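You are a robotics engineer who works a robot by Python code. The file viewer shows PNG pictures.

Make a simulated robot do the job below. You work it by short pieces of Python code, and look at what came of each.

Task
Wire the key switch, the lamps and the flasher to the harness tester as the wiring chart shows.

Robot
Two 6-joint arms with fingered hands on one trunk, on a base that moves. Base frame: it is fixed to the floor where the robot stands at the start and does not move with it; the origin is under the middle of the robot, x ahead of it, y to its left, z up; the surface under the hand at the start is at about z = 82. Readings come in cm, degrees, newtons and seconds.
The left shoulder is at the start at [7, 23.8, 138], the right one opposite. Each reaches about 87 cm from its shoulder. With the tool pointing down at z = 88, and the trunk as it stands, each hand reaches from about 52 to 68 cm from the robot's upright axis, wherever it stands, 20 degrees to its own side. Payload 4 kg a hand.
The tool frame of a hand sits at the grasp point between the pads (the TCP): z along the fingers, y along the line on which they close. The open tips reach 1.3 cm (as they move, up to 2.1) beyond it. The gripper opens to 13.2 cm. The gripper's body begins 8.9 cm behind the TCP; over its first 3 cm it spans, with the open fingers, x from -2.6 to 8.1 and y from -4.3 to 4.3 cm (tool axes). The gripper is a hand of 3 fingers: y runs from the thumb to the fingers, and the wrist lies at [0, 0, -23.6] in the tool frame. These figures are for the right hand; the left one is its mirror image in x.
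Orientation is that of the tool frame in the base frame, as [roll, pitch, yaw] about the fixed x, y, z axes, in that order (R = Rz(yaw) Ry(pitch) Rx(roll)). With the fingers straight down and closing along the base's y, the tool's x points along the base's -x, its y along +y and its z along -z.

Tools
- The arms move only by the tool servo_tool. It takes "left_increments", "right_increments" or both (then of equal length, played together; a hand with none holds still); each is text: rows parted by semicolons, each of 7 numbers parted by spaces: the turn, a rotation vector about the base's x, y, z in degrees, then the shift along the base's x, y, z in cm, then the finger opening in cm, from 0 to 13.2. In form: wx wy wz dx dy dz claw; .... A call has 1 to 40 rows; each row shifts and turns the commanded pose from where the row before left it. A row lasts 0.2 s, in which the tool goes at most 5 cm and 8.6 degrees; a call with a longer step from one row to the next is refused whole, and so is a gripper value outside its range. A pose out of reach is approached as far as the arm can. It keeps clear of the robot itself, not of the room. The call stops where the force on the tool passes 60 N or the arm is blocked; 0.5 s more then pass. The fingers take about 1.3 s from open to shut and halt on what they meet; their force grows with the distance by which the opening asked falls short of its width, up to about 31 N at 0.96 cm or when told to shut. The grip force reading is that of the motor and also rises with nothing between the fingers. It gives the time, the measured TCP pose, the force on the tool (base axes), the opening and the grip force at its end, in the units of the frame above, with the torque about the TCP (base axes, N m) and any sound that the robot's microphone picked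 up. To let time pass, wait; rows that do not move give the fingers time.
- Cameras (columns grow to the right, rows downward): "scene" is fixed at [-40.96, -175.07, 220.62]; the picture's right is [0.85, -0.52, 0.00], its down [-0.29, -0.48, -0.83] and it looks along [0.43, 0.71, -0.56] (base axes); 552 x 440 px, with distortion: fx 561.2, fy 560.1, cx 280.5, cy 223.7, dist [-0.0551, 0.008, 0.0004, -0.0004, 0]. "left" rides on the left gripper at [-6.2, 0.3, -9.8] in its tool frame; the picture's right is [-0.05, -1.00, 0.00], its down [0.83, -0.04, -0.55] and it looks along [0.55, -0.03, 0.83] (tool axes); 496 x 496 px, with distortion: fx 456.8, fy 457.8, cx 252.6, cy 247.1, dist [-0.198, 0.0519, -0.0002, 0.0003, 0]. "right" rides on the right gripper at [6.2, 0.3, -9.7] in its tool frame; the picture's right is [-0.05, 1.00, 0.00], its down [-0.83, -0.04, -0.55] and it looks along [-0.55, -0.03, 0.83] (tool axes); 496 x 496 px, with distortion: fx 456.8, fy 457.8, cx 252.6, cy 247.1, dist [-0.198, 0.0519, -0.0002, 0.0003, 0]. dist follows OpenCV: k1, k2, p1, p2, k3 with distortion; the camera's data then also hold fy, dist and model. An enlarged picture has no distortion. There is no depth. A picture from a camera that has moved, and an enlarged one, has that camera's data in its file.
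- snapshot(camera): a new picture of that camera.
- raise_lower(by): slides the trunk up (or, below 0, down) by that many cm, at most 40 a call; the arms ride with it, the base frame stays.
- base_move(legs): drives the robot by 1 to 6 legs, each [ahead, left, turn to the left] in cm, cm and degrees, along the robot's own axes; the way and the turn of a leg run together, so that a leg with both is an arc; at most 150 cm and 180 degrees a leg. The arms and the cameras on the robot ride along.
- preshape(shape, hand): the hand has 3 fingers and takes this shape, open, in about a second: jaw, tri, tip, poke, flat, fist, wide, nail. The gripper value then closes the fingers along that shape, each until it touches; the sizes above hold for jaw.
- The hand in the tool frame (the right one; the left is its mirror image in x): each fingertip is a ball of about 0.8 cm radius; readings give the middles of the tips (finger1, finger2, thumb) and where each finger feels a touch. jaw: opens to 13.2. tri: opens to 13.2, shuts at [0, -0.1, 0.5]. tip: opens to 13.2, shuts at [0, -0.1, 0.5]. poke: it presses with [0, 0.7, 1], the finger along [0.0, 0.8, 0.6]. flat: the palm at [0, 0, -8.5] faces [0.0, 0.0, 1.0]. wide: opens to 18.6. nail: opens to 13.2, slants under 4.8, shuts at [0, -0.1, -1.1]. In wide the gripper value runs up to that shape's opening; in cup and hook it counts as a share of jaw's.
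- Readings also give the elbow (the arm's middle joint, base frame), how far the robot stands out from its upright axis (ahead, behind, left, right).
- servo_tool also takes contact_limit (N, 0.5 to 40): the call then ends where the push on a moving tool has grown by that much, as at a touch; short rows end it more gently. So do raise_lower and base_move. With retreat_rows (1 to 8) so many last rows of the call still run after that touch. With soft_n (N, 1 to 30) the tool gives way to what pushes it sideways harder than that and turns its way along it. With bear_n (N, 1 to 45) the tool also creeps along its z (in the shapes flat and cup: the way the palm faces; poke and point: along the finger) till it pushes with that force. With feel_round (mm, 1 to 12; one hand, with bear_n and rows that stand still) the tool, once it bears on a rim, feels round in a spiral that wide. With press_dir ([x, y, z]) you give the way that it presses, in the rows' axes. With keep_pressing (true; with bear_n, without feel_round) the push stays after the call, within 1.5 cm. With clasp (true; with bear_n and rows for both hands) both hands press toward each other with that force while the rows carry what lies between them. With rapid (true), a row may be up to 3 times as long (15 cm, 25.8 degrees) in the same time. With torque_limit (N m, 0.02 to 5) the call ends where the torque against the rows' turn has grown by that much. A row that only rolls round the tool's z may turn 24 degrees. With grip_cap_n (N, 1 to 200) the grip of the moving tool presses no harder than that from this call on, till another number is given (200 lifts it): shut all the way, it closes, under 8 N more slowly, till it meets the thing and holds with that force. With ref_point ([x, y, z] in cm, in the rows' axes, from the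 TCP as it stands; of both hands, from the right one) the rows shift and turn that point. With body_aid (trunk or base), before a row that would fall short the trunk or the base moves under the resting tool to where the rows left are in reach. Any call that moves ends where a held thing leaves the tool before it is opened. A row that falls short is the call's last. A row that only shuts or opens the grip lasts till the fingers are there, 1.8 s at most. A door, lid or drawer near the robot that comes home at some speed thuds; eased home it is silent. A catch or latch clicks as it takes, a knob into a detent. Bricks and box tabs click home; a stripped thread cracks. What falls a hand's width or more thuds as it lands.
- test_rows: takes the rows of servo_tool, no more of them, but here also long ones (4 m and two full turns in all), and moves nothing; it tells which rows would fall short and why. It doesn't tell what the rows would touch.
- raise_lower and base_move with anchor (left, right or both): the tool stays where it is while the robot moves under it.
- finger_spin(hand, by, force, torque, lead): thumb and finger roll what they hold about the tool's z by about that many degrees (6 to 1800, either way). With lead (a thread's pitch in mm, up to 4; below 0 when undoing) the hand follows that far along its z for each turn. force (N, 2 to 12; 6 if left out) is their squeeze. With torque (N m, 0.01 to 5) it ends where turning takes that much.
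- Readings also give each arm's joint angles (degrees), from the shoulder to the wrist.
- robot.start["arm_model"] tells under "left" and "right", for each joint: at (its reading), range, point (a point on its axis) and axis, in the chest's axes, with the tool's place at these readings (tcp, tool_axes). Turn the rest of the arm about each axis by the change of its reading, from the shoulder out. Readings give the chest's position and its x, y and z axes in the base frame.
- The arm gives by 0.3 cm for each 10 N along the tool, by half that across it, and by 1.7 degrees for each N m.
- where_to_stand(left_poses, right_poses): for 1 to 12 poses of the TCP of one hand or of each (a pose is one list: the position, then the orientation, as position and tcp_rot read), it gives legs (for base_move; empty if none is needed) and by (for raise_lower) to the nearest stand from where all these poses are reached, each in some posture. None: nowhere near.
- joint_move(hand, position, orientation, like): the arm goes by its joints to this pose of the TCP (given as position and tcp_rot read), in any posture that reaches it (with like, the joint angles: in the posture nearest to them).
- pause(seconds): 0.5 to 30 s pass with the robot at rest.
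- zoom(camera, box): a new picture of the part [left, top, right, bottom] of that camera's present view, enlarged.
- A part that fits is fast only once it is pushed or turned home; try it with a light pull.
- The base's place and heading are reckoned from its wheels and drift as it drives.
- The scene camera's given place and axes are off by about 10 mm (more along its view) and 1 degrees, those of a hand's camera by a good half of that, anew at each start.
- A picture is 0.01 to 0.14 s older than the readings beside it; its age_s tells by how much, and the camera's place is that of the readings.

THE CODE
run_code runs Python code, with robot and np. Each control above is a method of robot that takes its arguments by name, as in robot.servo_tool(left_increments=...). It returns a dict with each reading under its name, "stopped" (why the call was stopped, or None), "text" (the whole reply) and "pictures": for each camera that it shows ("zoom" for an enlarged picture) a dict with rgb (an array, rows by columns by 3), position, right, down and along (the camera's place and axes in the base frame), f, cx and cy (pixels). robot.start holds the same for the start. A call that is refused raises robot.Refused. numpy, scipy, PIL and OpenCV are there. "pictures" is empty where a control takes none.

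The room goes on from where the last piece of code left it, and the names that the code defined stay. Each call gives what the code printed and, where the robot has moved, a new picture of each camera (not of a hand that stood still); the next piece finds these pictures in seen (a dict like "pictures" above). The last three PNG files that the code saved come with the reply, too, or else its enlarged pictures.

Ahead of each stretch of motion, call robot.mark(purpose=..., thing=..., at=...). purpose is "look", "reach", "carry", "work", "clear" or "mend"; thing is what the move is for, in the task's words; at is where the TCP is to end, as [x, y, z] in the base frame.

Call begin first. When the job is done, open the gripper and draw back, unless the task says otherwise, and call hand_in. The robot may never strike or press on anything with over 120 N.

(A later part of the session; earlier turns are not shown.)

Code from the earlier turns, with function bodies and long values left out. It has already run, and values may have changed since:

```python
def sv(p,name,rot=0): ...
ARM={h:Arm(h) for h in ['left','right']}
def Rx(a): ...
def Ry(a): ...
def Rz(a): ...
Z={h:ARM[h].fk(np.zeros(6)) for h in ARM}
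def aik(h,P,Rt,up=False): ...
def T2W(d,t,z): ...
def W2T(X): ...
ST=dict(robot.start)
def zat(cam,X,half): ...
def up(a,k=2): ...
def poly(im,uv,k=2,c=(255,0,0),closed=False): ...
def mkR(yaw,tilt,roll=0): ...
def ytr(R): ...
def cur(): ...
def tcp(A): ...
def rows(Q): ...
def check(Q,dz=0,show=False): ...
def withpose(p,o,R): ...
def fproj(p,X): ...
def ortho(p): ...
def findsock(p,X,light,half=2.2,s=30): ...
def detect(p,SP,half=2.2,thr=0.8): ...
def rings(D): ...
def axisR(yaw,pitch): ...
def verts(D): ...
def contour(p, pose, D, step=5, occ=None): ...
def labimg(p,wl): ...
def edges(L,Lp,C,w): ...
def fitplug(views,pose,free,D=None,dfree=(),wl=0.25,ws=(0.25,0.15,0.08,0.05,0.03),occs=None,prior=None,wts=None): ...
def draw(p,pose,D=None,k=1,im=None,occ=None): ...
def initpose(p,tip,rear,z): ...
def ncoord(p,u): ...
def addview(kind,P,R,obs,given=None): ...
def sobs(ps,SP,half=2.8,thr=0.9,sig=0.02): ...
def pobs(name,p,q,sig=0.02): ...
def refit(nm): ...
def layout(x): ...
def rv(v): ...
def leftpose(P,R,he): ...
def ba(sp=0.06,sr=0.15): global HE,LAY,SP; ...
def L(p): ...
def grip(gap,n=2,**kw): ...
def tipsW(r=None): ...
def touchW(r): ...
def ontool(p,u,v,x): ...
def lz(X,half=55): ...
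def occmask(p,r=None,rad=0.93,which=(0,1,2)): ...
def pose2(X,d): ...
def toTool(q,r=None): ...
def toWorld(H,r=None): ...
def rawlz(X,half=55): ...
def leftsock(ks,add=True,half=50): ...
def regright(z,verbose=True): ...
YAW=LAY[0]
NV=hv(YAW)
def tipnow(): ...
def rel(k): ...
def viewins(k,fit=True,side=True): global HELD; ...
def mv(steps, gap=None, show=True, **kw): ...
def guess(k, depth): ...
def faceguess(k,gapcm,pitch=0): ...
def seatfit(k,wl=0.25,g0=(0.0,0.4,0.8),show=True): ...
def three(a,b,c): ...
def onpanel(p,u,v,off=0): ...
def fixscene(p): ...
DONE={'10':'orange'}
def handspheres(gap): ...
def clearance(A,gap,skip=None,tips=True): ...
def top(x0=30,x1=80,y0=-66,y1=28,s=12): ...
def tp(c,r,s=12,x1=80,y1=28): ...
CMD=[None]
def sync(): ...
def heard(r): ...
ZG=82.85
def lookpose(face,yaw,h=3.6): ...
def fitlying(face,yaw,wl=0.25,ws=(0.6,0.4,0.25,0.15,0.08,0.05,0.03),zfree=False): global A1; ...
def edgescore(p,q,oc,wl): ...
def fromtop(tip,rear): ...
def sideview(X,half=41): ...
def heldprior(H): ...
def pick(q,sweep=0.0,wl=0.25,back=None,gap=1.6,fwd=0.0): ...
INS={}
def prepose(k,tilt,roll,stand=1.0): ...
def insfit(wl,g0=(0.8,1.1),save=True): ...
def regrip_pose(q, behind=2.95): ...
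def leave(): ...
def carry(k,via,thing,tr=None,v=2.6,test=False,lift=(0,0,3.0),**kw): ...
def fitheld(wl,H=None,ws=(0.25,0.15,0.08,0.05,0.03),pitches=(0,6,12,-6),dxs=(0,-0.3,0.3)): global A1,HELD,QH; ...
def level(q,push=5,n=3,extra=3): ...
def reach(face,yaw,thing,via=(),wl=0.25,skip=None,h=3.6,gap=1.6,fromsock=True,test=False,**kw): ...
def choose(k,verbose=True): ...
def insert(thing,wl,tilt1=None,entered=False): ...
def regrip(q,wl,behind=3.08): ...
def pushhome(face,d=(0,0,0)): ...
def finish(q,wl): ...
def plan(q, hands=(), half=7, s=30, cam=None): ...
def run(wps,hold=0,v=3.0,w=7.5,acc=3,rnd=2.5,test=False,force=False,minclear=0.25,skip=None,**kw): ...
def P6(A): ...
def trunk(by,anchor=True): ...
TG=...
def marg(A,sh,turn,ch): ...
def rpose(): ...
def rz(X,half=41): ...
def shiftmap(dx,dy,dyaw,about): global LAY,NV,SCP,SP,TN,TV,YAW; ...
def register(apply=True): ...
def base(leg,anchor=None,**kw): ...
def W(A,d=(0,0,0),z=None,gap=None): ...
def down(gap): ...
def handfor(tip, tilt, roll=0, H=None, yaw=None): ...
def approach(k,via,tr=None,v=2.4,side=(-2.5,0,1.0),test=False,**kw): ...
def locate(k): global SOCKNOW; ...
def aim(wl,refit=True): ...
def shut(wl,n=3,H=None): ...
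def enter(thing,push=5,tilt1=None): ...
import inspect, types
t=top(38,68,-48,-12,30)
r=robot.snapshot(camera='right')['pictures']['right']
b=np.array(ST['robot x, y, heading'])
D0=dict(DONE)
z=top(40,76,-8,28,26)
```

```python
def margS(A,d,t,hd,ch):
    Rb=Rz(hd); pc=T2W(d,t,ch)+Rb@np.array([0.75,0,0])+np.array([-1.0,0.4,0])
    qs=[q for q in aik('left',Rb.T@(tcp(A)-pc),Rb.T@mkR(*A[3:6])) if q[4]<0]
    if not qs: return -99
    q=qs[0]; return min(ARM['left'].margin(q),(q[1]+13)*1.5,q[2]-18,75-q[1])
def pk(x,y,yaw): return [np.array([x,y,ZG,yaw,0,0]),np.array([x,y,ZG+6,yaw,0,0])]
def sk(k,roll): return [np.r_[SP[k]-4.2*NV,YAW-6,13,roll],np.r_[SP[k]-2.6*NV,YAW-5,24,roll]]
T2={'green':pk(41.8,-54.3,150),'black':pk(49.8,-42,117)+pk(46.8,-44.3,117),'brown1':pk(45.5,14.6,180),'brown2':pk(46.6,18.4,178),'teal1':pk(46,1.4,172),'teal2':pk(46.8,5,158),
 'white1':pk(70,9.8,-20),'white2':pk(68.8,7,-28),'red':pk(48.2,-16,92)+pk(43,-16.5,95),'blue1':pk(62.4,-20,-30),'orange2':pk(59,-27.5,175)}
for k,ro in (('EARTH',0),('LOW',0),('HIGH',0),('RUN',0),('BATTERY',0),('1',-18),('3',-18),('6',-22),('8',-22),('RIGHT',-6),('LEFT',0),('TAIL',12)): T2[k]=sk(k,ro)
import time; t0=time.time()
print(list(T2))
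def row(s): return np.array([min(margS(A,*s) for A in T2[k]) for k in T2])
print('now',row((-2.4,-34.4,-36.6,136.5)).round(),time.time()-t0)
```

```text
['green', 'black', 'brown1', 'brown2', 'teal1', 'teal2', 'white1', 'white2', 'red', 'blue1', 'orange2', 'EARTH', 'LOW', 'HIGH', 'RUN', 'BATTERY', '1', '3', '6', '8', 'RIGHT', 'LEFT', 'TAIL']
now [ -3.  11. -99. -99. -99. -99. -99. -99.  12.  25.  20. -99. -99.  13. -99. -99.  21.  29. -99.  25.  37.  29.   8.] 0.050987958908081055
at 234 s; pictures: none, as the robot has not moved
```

```python
keys=list(T2); RES=[]; t0=time.time()
for hd in (-36.6,-27,-18,-9,0):
    rel_=np.radians(abs(hd-YAW)); ext=23.5*(np.cos(rel_)+np.sin(rel_))
    for d in (-4,-1,2,5,8):
        if d+ext>33.0: continue
        for t in (-40,-34,-28,-22,-16,-10):
            for ch in (131,136.5,142):
                RES.append(((d,t,hd,ch),row((d,t,hd,ch))))
    if time.time()-t0>40: print('cut',hd); break
print(len(RES),time.time()-t0)
def best(sub,n=6):
    ix=[keys.index(k) for k in sub]; r=sorted(RES,key=lambda a:-a[1][ix].min())[:n]
    print(sub)
    for s,m in r: print('  ',s,round(m[ix].min(),1),'fails',[k for k,v in zip(keys,m) if v<0])
best(['brown1','brown2','teal1','teal2','white1','white2','EARTH','LOW','HIGH','RUN','BATTERY','1','3','6','8','red','blue1'])
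best(['brown1','teal1','white1','white2','EARTH','LOW','HIGH','1','3','6','8','red','blue1'])
print(sorted([((m>0).sum(),s) for s,m in RES])[-8:])
```

```text
324 9.110572814941406
['brown1', 'brown2', 'teal1', 'teal2', 'white1', 'white2', 'EARTH', 'LOW', 'HIGH', 'RUN', 'BATTERY', '1', '3', '6', '8', 'red', 'blue1']
   (8, -28, -9, 131) -8.9 fails ['green', 'black', 'brown1', 'brown2', 'white1', 'red', 'orange2', 'RIGHT', 'LEFT', 'TAIL']
   (2, -16, -18, 131) -20.4 fails ['green', 'black', 'brown2', 'red', 'orange2', 'RIGHT', 'LEFT', 'TAIL']
   (5, -16, -18, 136.5) -20.7 fails ['green', 'black', 'red', 'orange2', 'RIGHT', 'LEFT', 'TAIL']
   (8, -22, -9, 131) -33.9 fails ['green', 'black', 'red', 'blue1', 'orange2', 'RIGHT', 'LEFT', 'TAIL']
   (5, -10, -18, 136.5) -35.7 fails ['green', 'black', 'red', 'blue1', 'orange2', 'RIGHT', 'LEFT', 'TAIL']
   (2, -10, -18, 131) -35.9 fails ['green', 'black', 'teal1', 'teal2', 'red', 'blue1', 'orange2', 'RIGHT', 'LEFT', 'TAIL']
['brown1', 'teal1', 'white1', 'white2', 'EARTH', 'LOW', 'HIGH', '1', '3', '6', '8', 'red', 'blue1']
   (8, -28, -9, 131) -7.6 fails ['green', 'black', 'brown1', 'brown2', 'white1', 'red', 'orange2', 'RIGHT', 'LEFT', 'TAIL']
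   (2, -10, -27, 136.5) -13.3 fails ['green', 'black', 'brown2', 'red', 'orange2', 'RIGHT', 'LEFT', 'TAIL']
   (2, -16, -18, 131) -20.4 fails ['green', 'black', 'brown2', 'red', 'orange2', 'RIGHT', 'LEFT', 'TAIL']
   (5, -16, -18, 136.5) -20.7 fails ['green', 'black', 'red', 'orange2', 'RIGHT', 'LEFT', 'TAIL']
   (8, -22, -9, 131) -33.9 fails ['green', 'black', 'red', 'blue1', 'orange2', 'RIGHT', 'LEFT', 'TAIL']
   (5, -10, -18, 136.5) -35.7 fails ['green', 'black', 'red', 'blue1', 'orange2', 'RIGHT', 'LEFT', 'TAIL']
[(np.int64(15), (5, -10, -18, 136.5)), (np.int64(15), (8, -22, -9, 131)), (np.int64(16), (-1, -22, -36.6, 131)), (np.int64(16), (-1, -10, -36.6, 136.5)), (np.int64(16), (2, -16, -27, 136.5)), (np.int64(16), (5, -16, -18, 136.5)), (np.int64(17), (-1, -16, -36.6, 136.5)), (np.int64(17), (2, -22, -27, 136.5))]
at 234 s; pictures: none, as the robot has not moved
```

```python
def tab(cs):
    print(' '*24+' '.join(f'{k[:6]:>6}' for k in keys))
    for s in cs: print(f'{str(s):24}'+' '.join(f'{v:6.0f}' for v in row(s)))
tab([(-2.4,-34.4,-36.6,136.5),(-1,-28,-36.6,134),(-1,-22,-36.6,131),(0,-22,-36.6,134),(0,-19,-36.6,134),(-1,-16,-36.6,136.5),(0,-16,-36.6,134),(0,-13,-36.6,134),(2,-22,-27,136.5),(2,-19,-27,134),(-1,-16,-46,134),(-1,-10,-46,134),(-1,-22,-46,134),(-1,-16,-55,134),(-1,-10,-55,134)])
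```

```text
green  black brown1 brown2  teal1  teal2 white1 white2    red  blue1 orange  EARTH    LOW   HIGH    RUN BATTER      1      3      6      8  RIGHT   LEFT   TAIL
(-2.4, -34.4, -36.6, 136.5)    -3     11    -99    -99    -99    -99    -99    -99     12     25     20    -99    -99     13    -99    -99     21     29    -99     25     37     29      8
(-1, -28, -36.6, 134)      -14      6    -99    -99    -99    -99    -99    -99     22     17     13     24     19     13    -99    -99     21     31     28     38     32     24    -99
(-1, -22, -36.6, 131)      -20     -4    -99    -99    -99    -99     13     20      5     11      8     25     20     15     13      7     26     25     31     36     25     22    -99
(0, -22, -36.6, 134)       -20     -5    -99    -99    -99    -99      7     21      9     14     12     27     22     16     15      9     27     29     33     40     24     21    -99
(0, -19, -36.6, 134)       -21     -8    -99    -99    -99    -99     18     23      5     14     12     30     25     20     15      9     32     28     37     39     20     16    -99
(-1, -16, -36.6, 136.5)    -99     -8    -99    -99     10    -99      8     21      7     19     19     36     32     28     22     16     33     31     38     37      6     13    -99
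(0, -16, -36.6, 134)       -99    -11    -99    -99    -99    -99     24     25      3     14     13     33     29     24     17     10     30     27     40     39     16     12    -99
(0, -13, -36.6, 134)       -99    -13    -99    -99     12    -99     27     26      2     14     15     36     33     29     18     12     29     27     40     39     11      9    -99
(2, -22, -27, 136.5)       -99    -20    -99    -99     19      8    -99     12      7     18     17     32     38     32     17     26     29     28     36     38      7      3    -99
(2, -19, -27, 134)         -99    -24    -99    -99     23      9     17     23      2     14     12     39     33     27     29     26     25     25     36     36      3     -1    -99
(-1, -16, -46, 134)         -9      5    -99    -99    -99    -99      8      7     12     16     12     17      8     -5     -2    -99     14     32     24     37     32     26    -99
(-1, -10, -46, 134)        -99     -1    -99    -99    -99    -99     12     13      4     14     13     24     18     10      0    -99     26     30     32     42     23     22    -99
(-1, -22, -46, 134)         -5      9    -99    -99    -99    -99      8      5     16     20     14     12      1    -99      2    -99      1     21     17     28     31     22    -99
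(-1, -16, -55, 134)          4      9    -99    -99    -99    -99    -99    -99      1     25     16     -6    -99    -99    -99    -99    -99      5      2     19     31     22    -99
(-1, -10, -55, 134)          0     13    -99    -99    -99    -99    -99    -99     15     19     13      3    -99    -99    -99    -99    -99     22     13     29     34     25    -99
at 234 s; pictures: none, as the robot has not moved
```

```python
def elbowS(A,d,t,hd,ch):
    Rb=Rz(hd); pc=T2W(d,t,ch)+Rb@np.array([0.75,0,0])+np.array([-1.0,0.4,0])
    qs=[q for q in aik('left',Rb.T@(tcp(A)-pc),Rb.T@mkR(*A[3:6])) if q[4]<0]
    if not qs: return None,None
    q=qs[0]; p0,R0,ax,pt=Z['left']; e=pt[1]+Ry(-q[0])@Rx(q[1])@(pt[2]-pt[1]); return q,W2T(pc+Rb@e)
print(elbowS(cur(),-2.4,-34.4,-36.6,136.5),ST['left_joint angles'],W2T(np.array(ST['left_elbow'])))
sub=['brown1','8','3','blue1']; out=[]
for hd in (-27,-24,-21,-18,-15,-12,-9):
    rel_=np.radians(abs(hd-YAW)); ext=23.5*(np.cos(rel_)+np.sin(rel_))
    for d in (-2,0,2,4,6):
        if d+ext>32.0: continue
        for t in (-25,-22,-19,-16,-13,-10):
            for ch in (134,136.5,139,142):
                m=[min(margS(A,d,t,hd,ch) for A in T2[k]) for k in sub]
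                if min(m)>0:
                    e=max(elbowS(A,d,t,hd,ch)[1][1] for A in T2['brown1']); out.append((round(min(m),1),(d,t,hd,ch),np.round(m),round(e,1)))
out.sort(key=lambda a:-a[0])
for o in out[:25]: print(o)
tab([o[1] for o in out[:12]])
```

```text
(array([ 18.73,  40.67,  71.94,  50.44, -69.1 , -76.63]), array([ 33.5 ,  -2.98, 114.46])) [18.0, 41.1, 0.0, 72.2, 51.3, -68.8, -76.8] [ 33.87  -3.03 114.48]
(np.float64(14.9), (4, -22, -21, 142), array([15., 20., 29., 17.]), np.float64(28.4))
(np.float64(14.8), (4, -25, -15, 139), array([18., 17., 23., 15.]), np.float64(25.2))
(np.float64(14.4), (6, -25, -15, 142), array([21., 18., 23., 14.]), np.float64(24.4))
(np.float64(14.1), (4, -22, -18, 139), array([14., 24., 24., 15.]), np.float64(29.0))
(np.float64(13.4), (6, -25, -15, 139), array([13., 25., 23., 14.]), np.float64(26.7))
(np.float64(12.4), (2, -19, -21, 139), array([15., 17., 25., 12.]), np.float64(31.0))
(np.float64(12.2), (2, -16, -24, 139), array([12., 22., 25., 16.]), np.float64(34.2))
(np.float64(12.1), (0, -16, -21, 134), array([13., 17., 20., 12.]), np.float64(34.4))
(np.float64(11.9), (2, -22, -18, 136.5), array([12., 20., 24., 16.]), np.float64(29.3))
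(np.float64(11.6), (2, -13, -24, 136.5), array([12., 22., 20., 12.]), np.float64(37.2))
(np.float64(11.6), (4, -19, -21, 142), array([20., 18., 24., 12.]), np.float64(30.0))
(np.float64(11.5), (4, -25, -18, 142), array([18., 12., 29., 12.]), np.float64(24.8))
(np.float64(11.5), (4, -25, -15, 136.5), array([11., 25., 24., 15.]), np.float64(27.0))
(np.float64(11.2), (2, -22, -24, 142), array([11., 14., 33., 11.]), np.float64(28.5))
(np.float64(11.2), (2, -16, -21, 136.5), array([15., 21., 19., 11.]), np.float64(34.1))
(np.float64(10.9), (0, -22, -18, 134), array([11., 13., 25., 15.]), np.float64(29.4))
(np.float64(10.9), (2, -19, -18, 136.5), array([18., 17., 19., 11.]), np.float64(30.7))
(np.float64(10.8), (4, -25, -21, 142), array([11., 21., 33., 20.]), np.float64(26.3))
(np.float64(10.8), (2, -25, -15, 136.5), array([17., 11., 24., 14.]), np.float64(25.4))
(np.float64(10.7), (2, -25, -15, 134), array([11., 21., 24., 15.]), np.float64(27.1))
(np.float64(10.6), (2, -19, -18, 134), array([11., 21., 19., 11.]), np.float64(32.6))
(np.float64(10.3), (4, -16, -21, 139), array([18., 21., 19., 10.]), np.float64(33.6))
(np.float64(10.3), (2, -22, -15, 134), array([16., 19., 19., 10.]), np.float64(28.7))
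(np.float64(10.2), (4, -19, -18, 139), array([20., 21., 18., 10.]), np.float64(30.4))
(np.float64(10.1), (2, -10, -27, 136.5), array([10., 22., 20., 12.]), np.float64(39.8))
                         green  black brown1 brown2  teal1  teal2 white1 white2    red  blue1 orange  EARTH    LOW   HIGH    RUN BATTER      1      3      6      8  RIGHT   LEFT   TAIL
(4, -22, -21, 142)         -99    -99     15     11     27     32    -99    -99      9     17      7     13     29     39    -99     15     35     29     19     20    -99    -99    -99
(4, -25, -15, 139)         -99    -32     18     15     20     24    -99    -99      5     15      1      3     23     33    -99    -99     32     23     13     17    -99    -99    -99
(6, -25, -15, 142)         -99    -32     21     18     25     29    -99    -99      5     14      1      5     25     35    -99      0     34     23     15     18    -99    -11    -99
(4, -22, -18, 139)         -99    -31     14     10     20     25    -99    -99      2     15      1     20     32     34     -4     19     31     24     23     24    -99    -99    -99
(6, -25, -15, 139)         -99    -35     13     10     21     26    -99    -99      3     14     -0     21     33     34    -99     16     29     23     26     25     -8    -13    -99
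(2, -19, -21, 139)         -99    -99     15     10     19     24    -99    -99      1     12      3     17     30     35      1     20     33     25     19     17    -99    -99    -99
(2, -16, -24, 139)         -99    -99     12      4     19     24    -99      5     -1     16      4     26     37     33     21     31     32     25     26     22    -99    -99    -99
(0, -16, -21, 134)         -99    -99     13      4      8     13    -99      3     -7     12     -0     24     33     28     17     26     28     20     23     17    -99    -99    -99
(2, -22, -18, 136.5)       -99    -30     12      7     16     21    -99    -99      3     16      2     15     28     33    -99     11     30     24     19     20    -99    -99    -99
(2, -13, -24, 136.5)       -99    -99     12     -1     11     16     13     22    -11     12     -1     34     35     28     33     34     29     20     33     22    -99    -99    -99
(4, -19, -21, 142)         -99    -99     20     15     24     28    -99    -99      0     12      2     18     32     37      6     23     35     24     20     18    -99    -99    -99
(4, -25, -18, 142)         -99    -26     18     15     27     31    -99    -99     12     12      7    -99     19     31    -99    -99     35     29      6     12    -99    -99    -99
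at 234 s; pictures: none, as the robot has not moved
```

```python
def legto(d,t,hd):
    b=np.array(ST['robot x, y, heading']); th=hd-b[2]; D=T2W(d,t,0)-np.r_[b[:2],0]; a=np.radians(th)/2
    v=Rz(-(b[2]+th/2))@D/(np.sinc(a/np.pi)); return [float(round(v[0],1)),float(round(v[1],1)),float(round(th,1))]
def before(A,d,t,hd,dz=0):
    # hand pose now that becomes A once the base stands at (d,t,hd) and the trunk has risen by dz
    b=np.array(ST['robot x, y, heading']); th=hd-b[2]; B=np.array(A,float)
    B[:3]=Rz(-th)@(B[:3]-T2W(d,t,0))+np.r_[b[:2],-dz]; B[3]-=th; return B
S2=(4,-24,-19); tab([S2+(141,)]); print(legto(*S2),[elbowS(A,*S2,141) for A in T2['brown1']])
face,yaw=fromtop((164,456),(160,395)); print(face,yaw)
LP=lookpose(face,yaw); B=before(W(LP,z=97.5),*S2,4.5); print(B,W2T(B[:3]))
c0=CMD[0].copy(); w=leave(); c=w[-1]
w+=[np.r_[T2W(60,-14,99),c[3]+(B[3]-c[3])*0.25,6,-3,1.6],B]
Q=run(w,skip='4',test=True); print(len(Q))
```

```text
green  black brown1 brown2  teal1  teal2 white1 white2    red  blue1 orange  EARTH    LOW   HIGH    RUN BATTER      1      3      6      8  RIGHT   LEFT   TAIL
(4, -24, -19, 141)         -99    -27     14     11     26     31    -99    -99     11     19      6      9     26     36    -99      4     34     29     16     19    -99     -6    -99
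[2.7, 12.0, 17.6] [(array([-19.34,  46.91,  84.94,  48.53, -67.29, 104.93]), array([ 14.35,  22.29, 119.31])), (array([-27.37,  60.82,  96.15,  58.44, -65.76, 114.82]), array([ 15.05,  26.82, 125.69]))]
[43.57 14.44 82.54] 183.75172907052595
[ 47.49 -10.3   93.   166.15   0.     0.     1.6 ] [48.51 -2.94 93.  ]
rows 30 margin (-99.0, (24, None)) {'panel': 0.94, 'lamp': 8.69, 'plug': 0.72} left hand would fall short: row 25, 26, 27, 28, 29 (row 25: the arm can't take that pose from this posture; short by 0.9 cm and 7.0 degrees; the last pose is in reach with the trunk moved by 5.0 cm; with body_aid the robot looks for a place from which the rows are in reach)
31
at 234 s; pictures: scene
```

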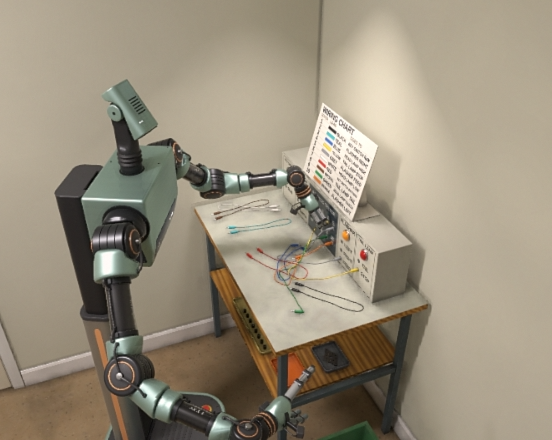

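```python
Bf=np.r_[49,5,96,yaw-8,0,0,1.6]; B=before(Bf,*S2,4.5); print(B,W2T(B[:3]),elbowS(Bf,*S2,141))
w=leave(); c=w[-1]
w+=[np.r_[T2W(60,-15,98),c[3]+(B[3]-c[3])*0.25,6,-3,1.6],B]
Q=run(w,skip='4',test=True)
for u in np.linspace(0,1,6): print(elbowS(Bf+(LP-Bf)*u,*S2,141))
```

```text
[ 47.67 -20.41  91.5  158.15   0.     0.     1.6 ] [ 50.23 -12.91  91.5 ] (array([-11.36,  50.63, 107.42,  49.45, -89.9 , 118.14]), array([ 17.9 ,  23.05, 120.45]))
rows 29 margin (12.4, (14, array([   6.,   43.,  100.,   39., -103.,   19.]))) {'panel': 0.94, 'lamp': 8.69, 'plug': 0.72} every row is in reach
(array([-11.36,  50.63, 107.42,  49.45, -89.9 , 118.14]), array([ 17.9 ,  23.05, 120.45]))
(array([-14.96,  52.82, 105.11,  50.83, -84.44, 118.38]), array([ 17.01,  23.98, 121.48]))
(array([-17.99,  54.21, 102.36,  51.86, -79.48, 118.1 ]), array([ 16.27,  24.58, 122.21]))
(array([-20.39,  54.81,  99.19,  52.63, -75.07, 117.28]), array([ 15.63,  24.9 , 122.6 ]))
(array([-22.1 ,  54.71,  95.57,  53.22, -71.2 , 115.9 ]), array([ 15.07,  24.97, 122.68]))
(array([-23.1 ,  54.03,  91.5 ,  53.71, -67.8 , 114.  ]), array([ 14.59,  24.83, 122.47]))
at 234 s; pictures: scene
```

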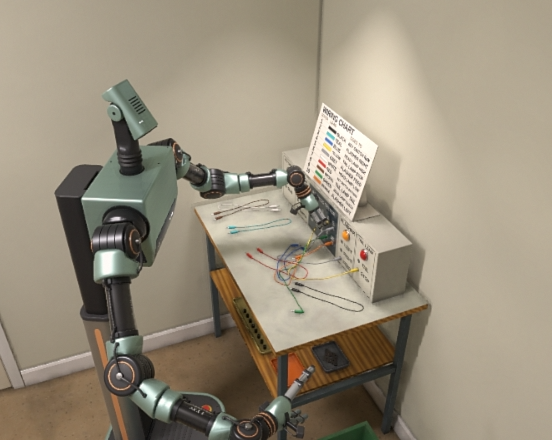

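```python
robot.mark(purpose='reach',thing='brown lead, first plug',at=list(tcp(np.r_[LP[:2],ZG,LP[3:6]]).round(1)))
w=leave(); c=w[-1]
w+=[np.r_[T2W(60,-15,98),c[3]+(B[3]-c[3])*0.25,6,-3,1.6],B]
run(w,skip='4')
sv(sideview(SP['4']-2*NV),'z0.png')
trunk(4.5,anchor=False)
base(legto(*S2)); print(W2T(np.r_[ST['robot x, y, heading'][:2],0]),W2T(np.array(ST['left_elbow'])),W2T(np.array(ST['right_position'])))
```

```text
t 240.3 29 rows err [ 0.08 -0.16 -0.05 -0.36  0.8  -0.4 ] F [-0.5, 0.0, 0.6] gap 1.55 stop None [] []
trunk [-7.48, -33.83, 141.05] None [ 47.92 -20.68  96.07 157.6    0.7   -0.3 ] [14.3, -98.15, 107.01]
base [0.24, -24.42, -18.7] None [ 49.05   5.2   96.04 175.6    0.8   -0.3 ] [0.5, 0.1, -0.6]
[  3.96 -24.1    0.  ] [ 18.28  22.91 121.15] [ 52.52 -71.96 107.17]
at 243 s; pictures: scene, right, left, z0.png
```

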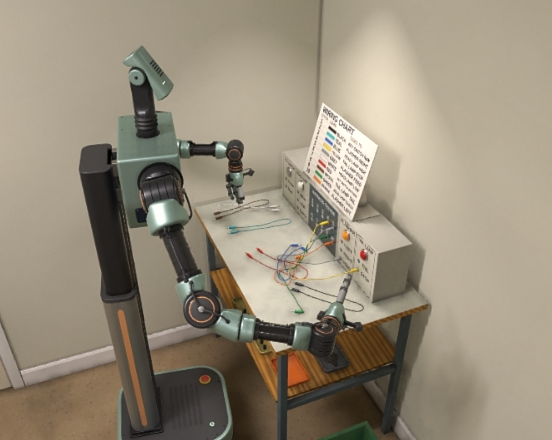

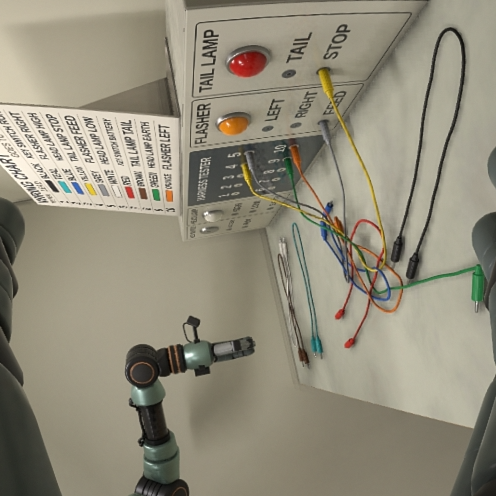

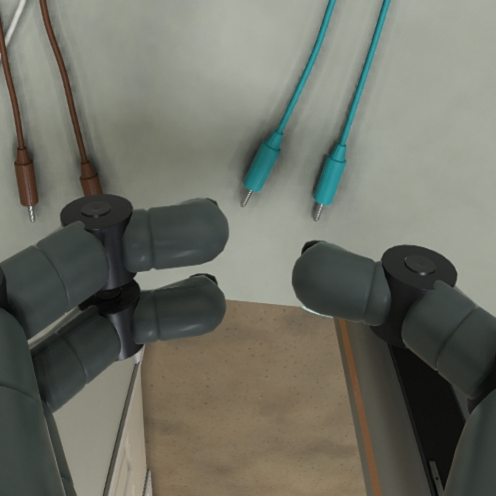

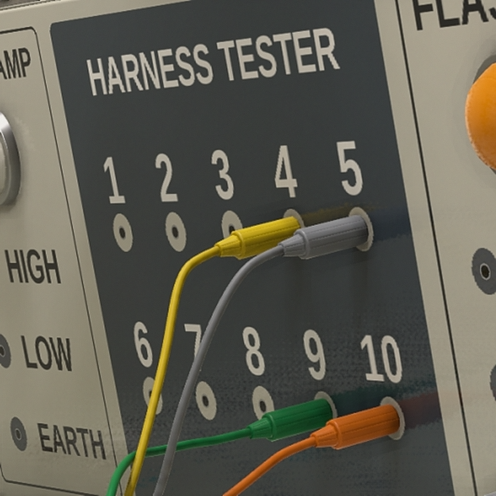

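```python
register(apply=False)
sv(sideview(np.array([53,-30,84.]),85),'z0.png')
sv(sideview(SP['8'],60),'z1.png')
```

```text
register ['TAIL', '8', 'LEFT', 'RIGHT', '1', '2', '7', 'HIGH', 'LOW', 'EARTH', 'BATTERY', 'RUN'] shift d,t [-0.02 -0.06] yaw 0.09 cam [ 0.    0.   -0.04 -0.06  0.01 -0.  ]
at 243 s; pictures: z0.png, z1.png
```

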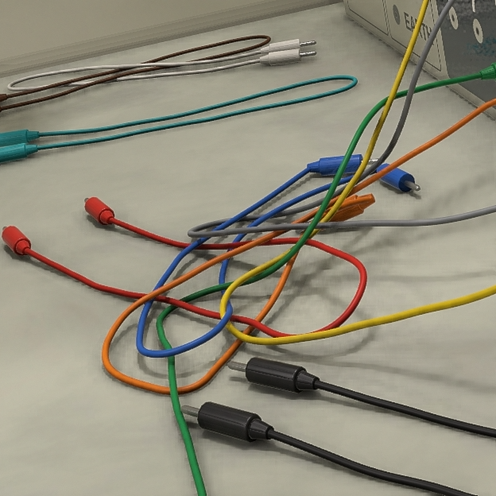

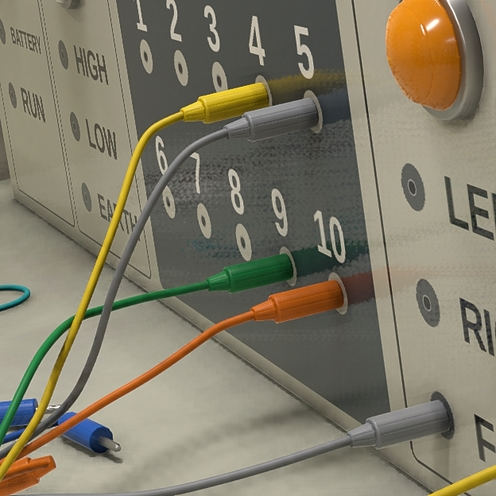

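```python
register()
face,yaw=fromtop((164,456),(160,395)); INS['colour']='brown'
LP=lookpose(face,yaw); run([np.r_[LP[:2]+[1,-2],LP[2]+3,LP[3:]],LP],hold=1)
q=fitlying(face,yaw,0.4)
```

```text
register ['TAIL', '8', 'LEFT', 'RIGHT', '1', '2', '7', 'HIGH', 'LOW', 'EARTH', 'BATTERY', 'RUN'] shift d,t [-0.02 -0.06] yaw 0.09 cam [ 0.    0.   -0.04 -0.06  0.01 -0.  ]
t 245.3 9 rows err [-0.11 -0.17 -0.02 -0.25 -0.    0.  ] F [0.1, -0.3, 0.2] gap 1.55 stop None [] []
lying [ 43.2   14.42  82.54 182.49   0.  ] score 0.86 free fit [ 43.32  14.43  82.73 182.53  -0.73] 0.88
at 245 s; pictures: scene, left, z0.png
```

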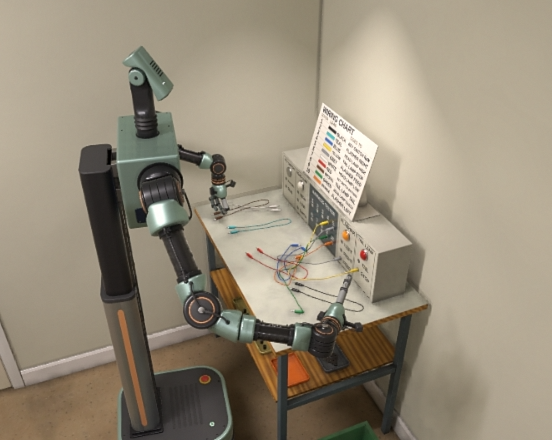

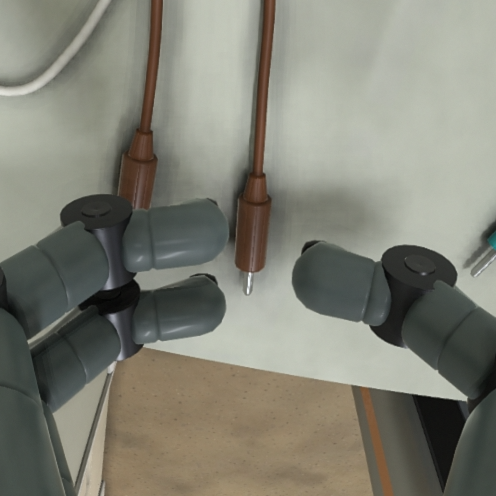

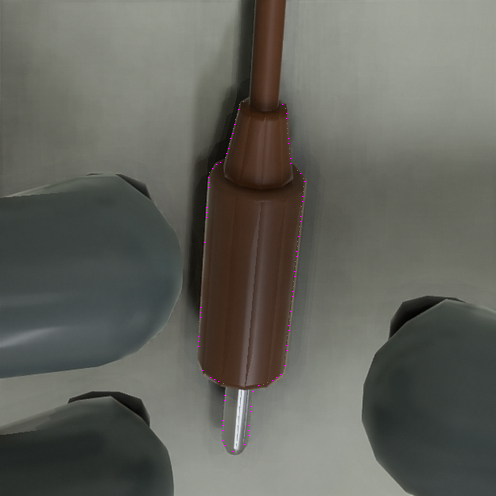

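```python
ok=pick(q,1.35,0.4); print(ok)
```

```text
t 247.5 9 rows err [ 0.09  0.08 -0.03  0.01 -0.1   0.2 ] F [-1.2, 0.3, -0.3] gap 1.55 stop None [] []
down: tips z [82.82 82.79 82.86] touch [[-1.04, 1.6, -0.32], [1.2, 1.63, -0.34], [0.08, -1.61, -0.33]] F [-0.3, 0.1, 2.5]
shut: gap 0.77 gf 4.9 [[-1.23, 1.11, -1.18], [1.25, 1.1, -1.17], [0.04, -1.28, -1.34]]
held [ 1.79 -0.19 -1.  ] yaw/pitch in hand [4.91 0.36] scores [(0.8, 0), (0.8, 0), (0.71, 0), (0.5, -8)]
True
at 250 s; pictures: scene, left, z0.png
```

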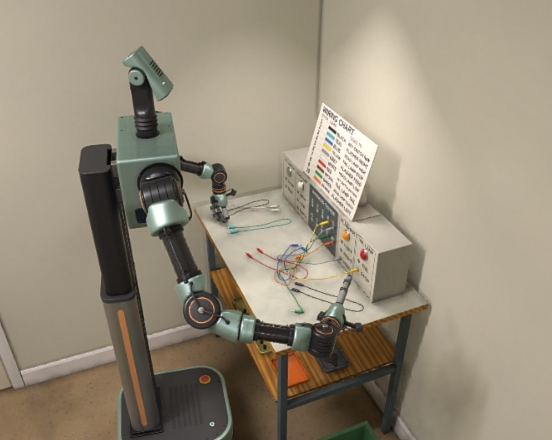

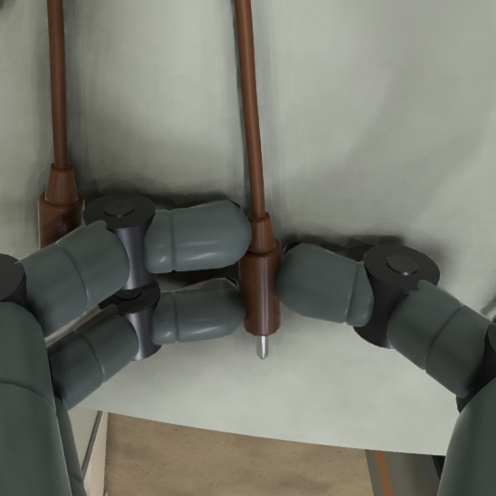

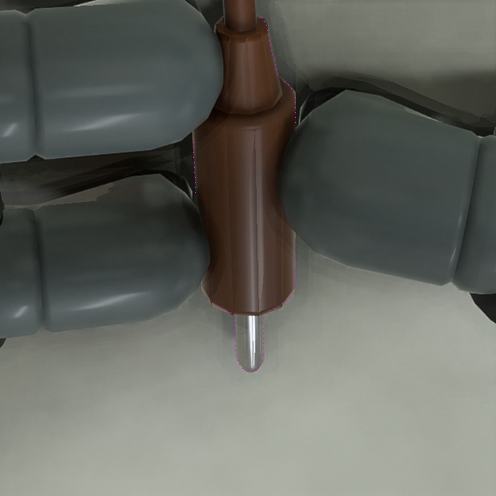

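```python
tr=choose('8'); A=prepose('8',*tr); c=CMD[0].copy(); print(W2T(c[:3]))
def wp(d,t,z,u,c=None,A=None): return np.r_[T2W(d,t,z),c[3:6]+(A[3:6]-c[3:6])*u,0]
w=[np.r_[c[:3]+[0,0,3],c[3:],0]]+[np.r_[T2W(d,t,z),yw,0,0,0] for d,t,z,yw in ((42,15,91,160),(44,6,101,110),(50,-3,105,55))]
run(w,v=2.6,acc=4,test=True)
robot.mark(purpose='carry',thing='brown lead, first plug, to tester socket 8',at=list(tcp(A).round(1)))
run(w,v=2.6,acc=4,grip_cap_n=9)
sv(top(),'z0.png')
```

```text
8 (17, -24, {'panel': 0.67, 'lamp': 9.1, 'plug': 0.32})
[42.7  19.95 82.84]
rows 23 margin (-11.6, (22, array([  10.,   14.,  118.,   18., -127.,   -8.]))) {'panel': 20.05, 'lamp': 22.16, 'plug': 9.0} left hand would fall short: row 18, 19, 20, 21, 23 (row 18: joint 5 at its end (1 is at the shoulder); short by 1.6 cm and 7.0 degrees; no clear posture reaches the last pose from here; it does with the base 0.0 cm ahead and -10.0 to the left; it does with the tool turned by [3.0, -15.0, 0.0] degrees about the base axes; with body_aid the robot looks for a place from which the rows are in reach)
rows 23 margin (-11.6, (22, array([  10.,   14.,  118.,   18., -127.,   -8.]))) {'panel': 20.05, 'lamp': 22.16, 'plug': 9.0} left hand would fall short: row 18, 19, 20, 21, 23 (row 18: joint 5 at its end (1 is at the shoulder); short by 1.6 cm and 7.0 degrees; no clear posture reaches the last pose from here; it does with the base 0.0 cm ahead and -10.0 to the left; it does with the tool turned by [3.0, -15.0, 0.0] degrees about the base axes; with body_aid the robot looks for a place from which the rows are in reach)
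Traceback (most recent call last):
  File "code114", line 6, in <module>
    run(w,v=2.6,acc=4,grip_cap_n=9)
    ~~~^^^^^^^^^^^^^^^^^^^^^^^^^^^^
  File "code79", line 9, in run
    if bad and not force: raise RuntimeError('path not clear')
                          ^^^^^^^^^^^^^^^^^^^^^^^^^^^^^^^^^^^^
RuntimeError: path not clear
at 252 s; pictures: scene
```

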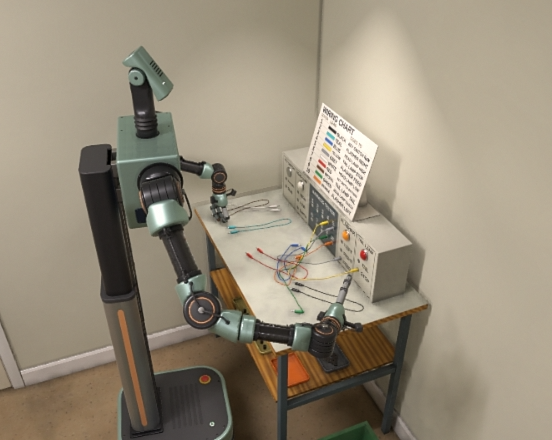

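```python
def mg(d,t,z,yw,tl=0,ro=0):
    A=np.r_[T2W(d,t,z),yw,tl,ro]; return check([A])[0]
for yw,tl in ((110,0),(50,0),(20,15),(0,30),(0,50),(0,70)):
    print(yw,tl)
    for d in (42,50,58):
        print('  d',d,[max([z for z in range(84,150,2) if mg(d,t,z,yw,tl)>3] or [0]) for t in (20,12,4,-4,-12)])
w=[np.r_[c[:3]+[0,0,3],c[3:],0]]+[np.r_[T2W(d,t,z),yw,tl,0,0] for d,t,z,yw,tl in ((42,14,91,160,0),(42,3,96,105,0),(47,-6,99,35,12))]
Q=run(w,v=2.6,acc=4,test=True)
```

```text
110 0
  d 42 [92, 98, 124, 94, 96]
  d 50 [102, 124, 100, 96, 96]
  d 58 [114, 106, 100, 98, 98]
50 0
  d 42 [92, 98, 124, 94, 96]
  d 50 [102, 122, 100, 96, 96]
  d 58 [114, 106, 100, 98, 98]
20 15
  d 42 [90, 96, 104, 102, 84]
  d 50 [98, 106, 106, 102, 96]
  d 58 [126, 114, 106, 104, 106]
0 30
  d 42 [90, 94, 100, 100, 0]
  d 50 [94, 100, 110, 110, 92]
  d 58 [102, 134, 120, 112, 108]
0 50
  d 42 [92, 98, 100, 102, 0]
  d 50 [96, 102, 106, 106, 88]
  d 58 [100, 146, 132, 122, 96]
0 70
  d 42 [96, 102, 106, 102, 86]
  d 50 [102, 106, 110, 110, 90]
  d 58 [106, 112, 118, 118, 96]
rows 25 margin (-0.0, (18, array([  -6.,    7.,  121.,   -0., -115.,   -6.]))) {'panel': 23.94, 'lamp': 22.66, 'plug': 9.0} every row is in reach
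at 252 s; pictures: scene
```

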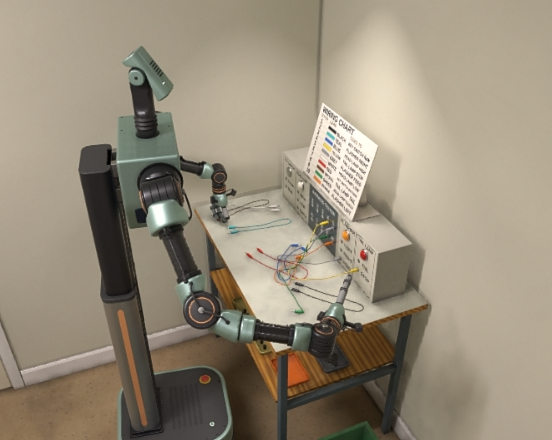

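```python
w=[np.r_[c[:3]+[0,0,3],c[3:],0]]+[np.r_[T2W(d,t,z),yw,tl,0,0] for d,t,z,yw,tl in ((42,14,91,160,0),(42.5,3,94.5,105,0),(48,-6,98,35,12))]
robot.mark(purpose='carry',thing='brown lead, first plug, to tester socket 8',at=list(tcp(A).round(1)))
run(w,v=2.6,acc=4,grip_cap_n=9)
sv(top(),'z0.png')
```

```text
t 257.0 25 rows err [-0.18 -0.09 -0.01  0.14  0.2   0.2 ] F [-1.0, 0.3, 0.0] gap 0.55 stop None [] []
at 259 s; pictures: scene, left, z0.png
```

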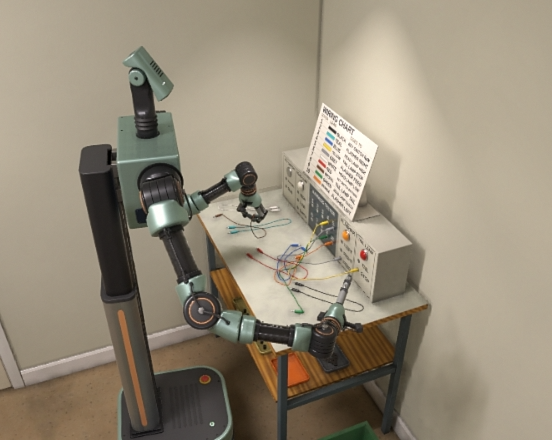

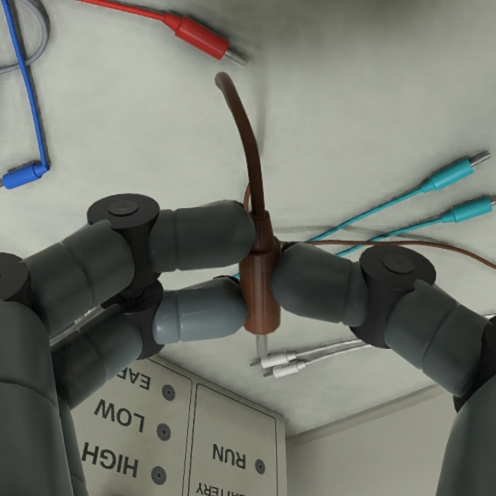

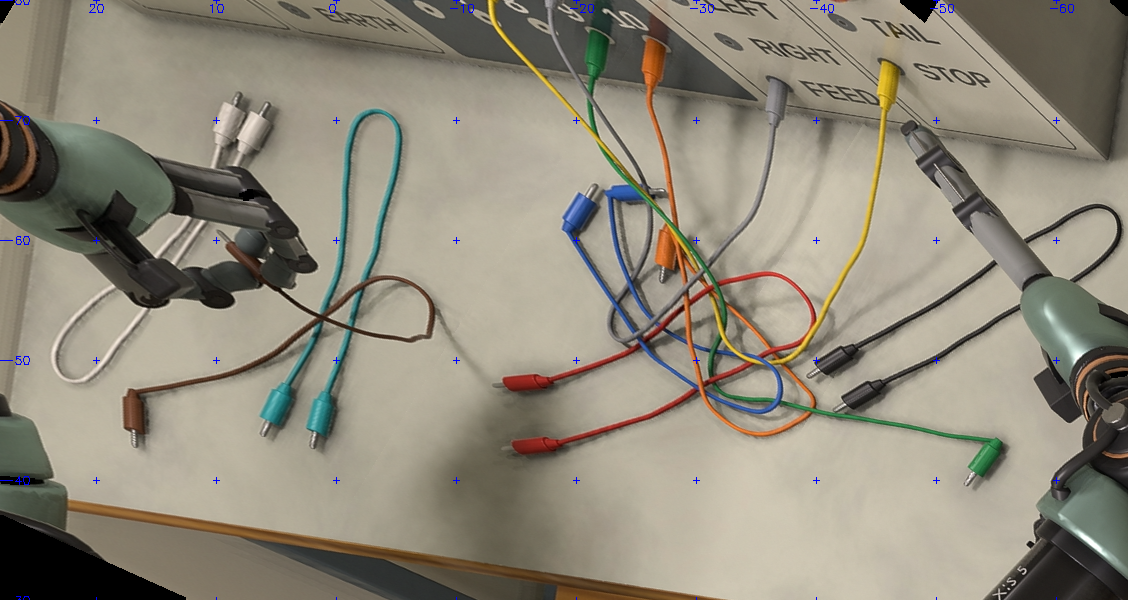

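```python
approach('8',[(58,-8,94,0.6)],tr=tr,side=(-2.2,1.5,0.6),grip_cap_n=9)
print(aim(0.4))
```

```text
t 266.3 17 rows err [-0.02 -0.11 -0.31  0.23 -0.19 -0.15] F [-0.4, -0.2, 0.1] gap 0.52 stop None [] []
held [ 1.83 -0.18 -0.93] yaw/pitch in hand [4.47 3.13] scores [(0.73, 3), (0.73, 3), (0.71, 2), (0.71, 1)]
sockets ['8', '7'] 0.91 off model [-0.1   0.29 -0.19] tip rel [-0.87 -0.41 -0.16] plug yaw/pitch 7.7 16.2 gap 0.52
True
at 266 s; pictures: scene, left, z0.png
```

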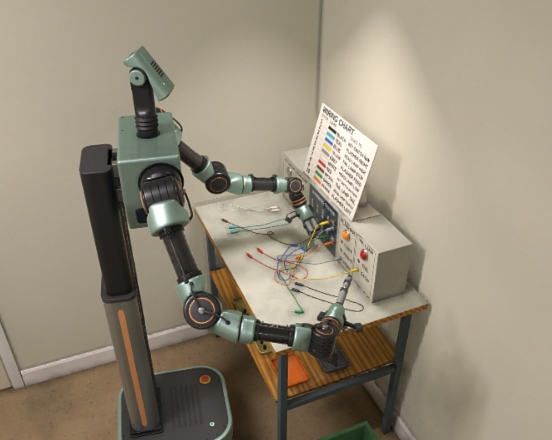

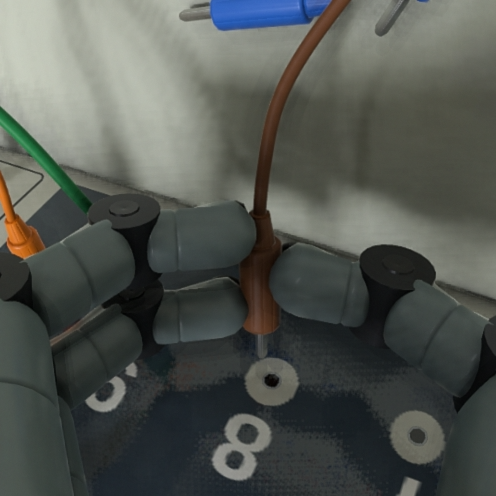

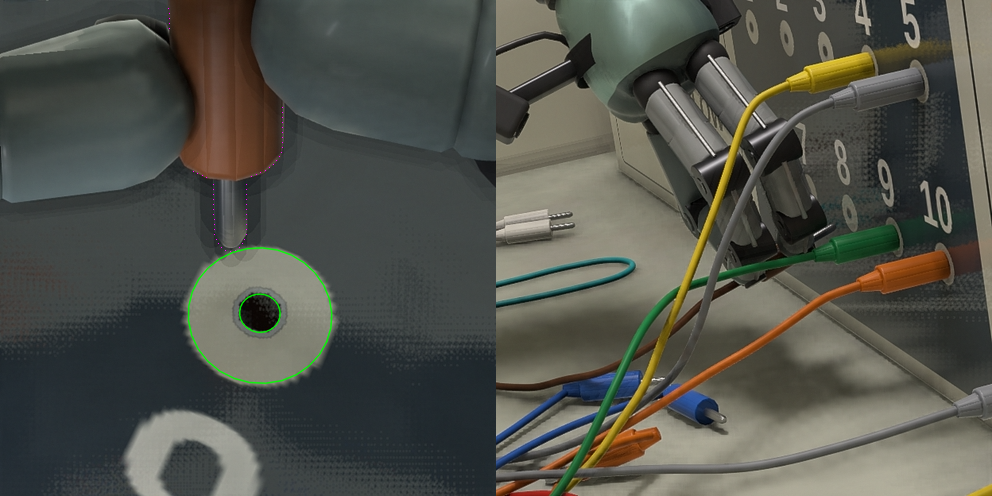

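```python
print(insert('brown plug into tester socket 8',0.4))
```

```text
mouth F [-1.53  0.07 -0.3 ] t 269.4 moved [0.45 0.53 0.92] ytr [-13.57  19.66 -24.  ] F [-1.41  0.59 -0.8 ] gap 0.47 gf 7.0 stop None []
face rel [-0.71 -0.09  0.02] yaw/pitch -1.0 2.7 score 0.79
face rel [-0.76 -0.07  0.16] yaw/pitch -0.0 2.9 score 0.93
todo [-0.11  0.01 -0.23]
thumb rel [-3.66  1.18 -0.36] -> [-3.39  0.99 -0.19] F [-19.04   1.45   1.5 ] []
False
at 275 s; pictures: scene, left, z0.png, z1.png
```

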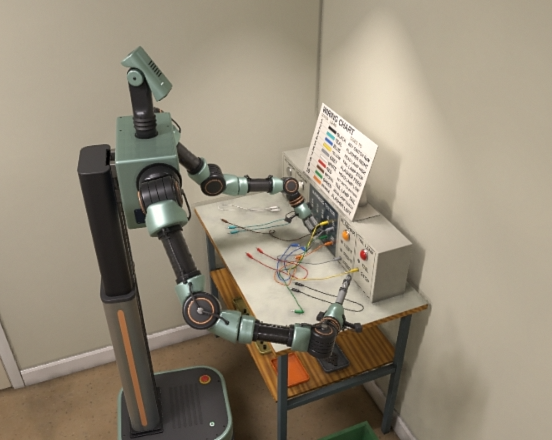

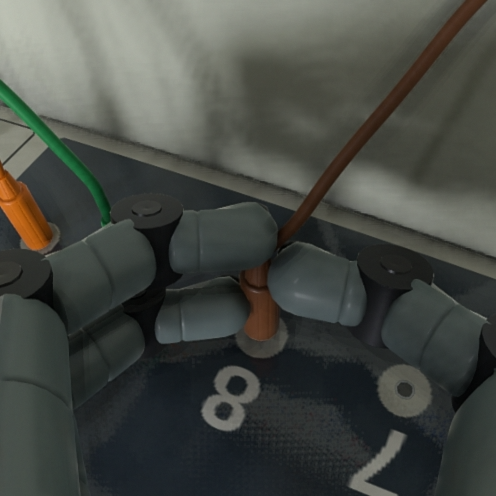

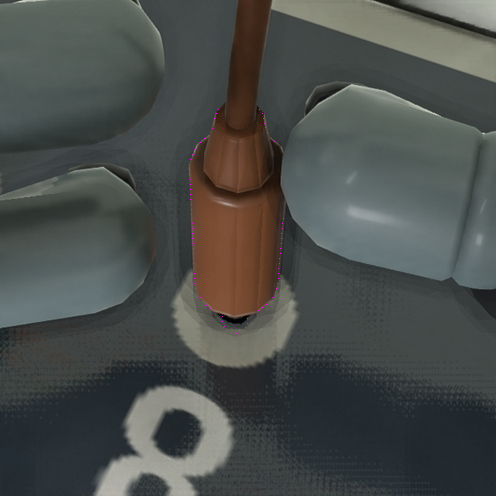

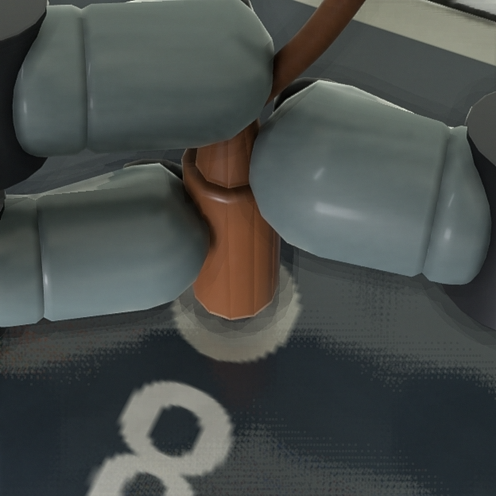

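```python
q,s,im=insfit(0.4,(0.1,0.3,0.5)); sv(np.hstack([im,sideview(SP['8']-1.5*NV,41)]),'z0.png'); print(ST['text'][:1500])
```

```text
face rel [-0.55 -0.12  0.05] yaw/pitch 0.4 -0.4 score 0.81
clock: 274.4
left_position: [69.83, -23.48, 87.0]
left_tcp_rot: [154.2, -20.7, -4.2]
left_force: [-18.6, 4.3, 1.5]
left_torque: [-0.01, -0.14, 0.12]
left_finger_gap: 0.17
left_gripper_force: 7.1
left_shape: nail
left_fingertips: [[-1.19, 0.46, -1.24], [1.21, 0.95, -1.11], [0.02, -1.14, -1.38]]
left_touch: [[-0.64, 0.33, -0.99], [1.24, 0.36, -0.77], [0.33, -0.51, -0.92]]
left_joint angles: [30.3, 8.1, 0.0, 49.6, 33.5, -58.6, -95.2]
left_elbow: [33.61, -5.92, 115.01]
right_position: [40.67, -79.12, 107.15]
right_tcp_rot: [-104.0, 0.0, -53.6]
right_force: [0.3, 0.1, -0.2]
right_torque: [-0.01, 0.04, 0.0]
right_finger_gap: 13.2
right_gripper_force: 0.0
right_shape: jaw
right_fingertips: [[1.18, 7.43, 0.49], [-1.23, 7.41, 0.48], [-0.01, -7.42, 0.33]]
right_joint angles: [10.1, 44.9, 0.0, 65.4, -57.9, 71.2, -93.4]
right_elbow: [-1.52, -72.99, 119.02]
left joints allow a turn about the tool's z of: [70.0, -260.0]
trunk travel left (down, up): [-85.6, 8.4]
robot x, y, heading: [0.22, -24.43, -18.7]
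stands out: [67.8, 26.4, 37.1, 63.4]
chest position: [-0.13, -24.5, 141.03]
chest axes: [[0.9472, -0.3207, 0.0008], [0.3207, 0.9472, 0.0012], [-0.0012, -0.0009, 1.0]]
at 276 s; pictures: z0.png
```

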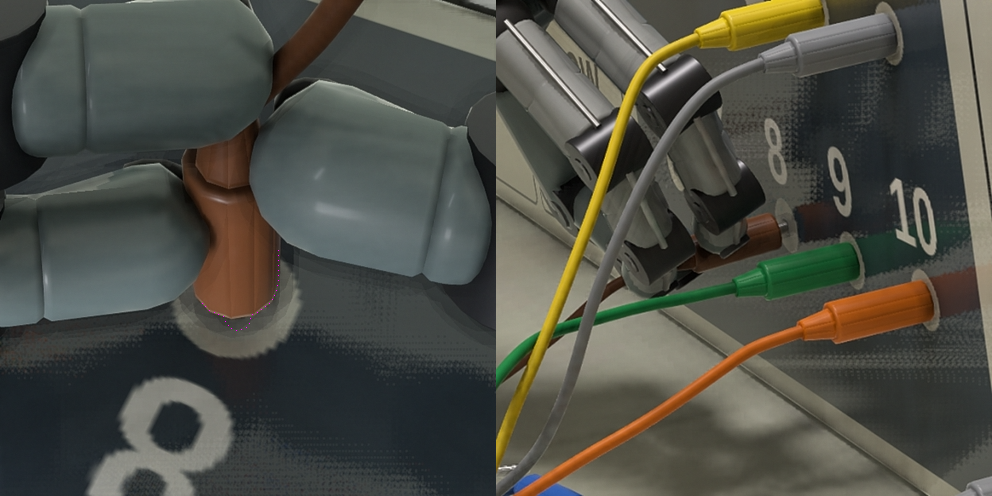

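```python
r=mv([(0.25,0,0)]*3+[(0,0,0)],contact_limit=14); h=heard(r); print(h)
if any('snap' in x for x in h): DONE['8']='brown'
q,s,im=insfit(0.4,(0.1,0.3,0.5)); sv(np.hstack([im,sideview(SP['8']-1.5*NV,41)]),'z0.png'); sv(top(),'z1.png')
```

```text
t 277.1 moved [0.57 0.03 0.11] ytr [-13.9   22.77 -24.02] F [-22.96   1.96   2.8 ] gap 0.26 gf 7.7 stop None ['heard: snap']
['heard: snap']
face rel [ 0.36 -0.19  0.04] yaw/pitch -0.1 0.1 score 0.75
at 277 s; pictures: scene, left, z0.png, z1.png
```

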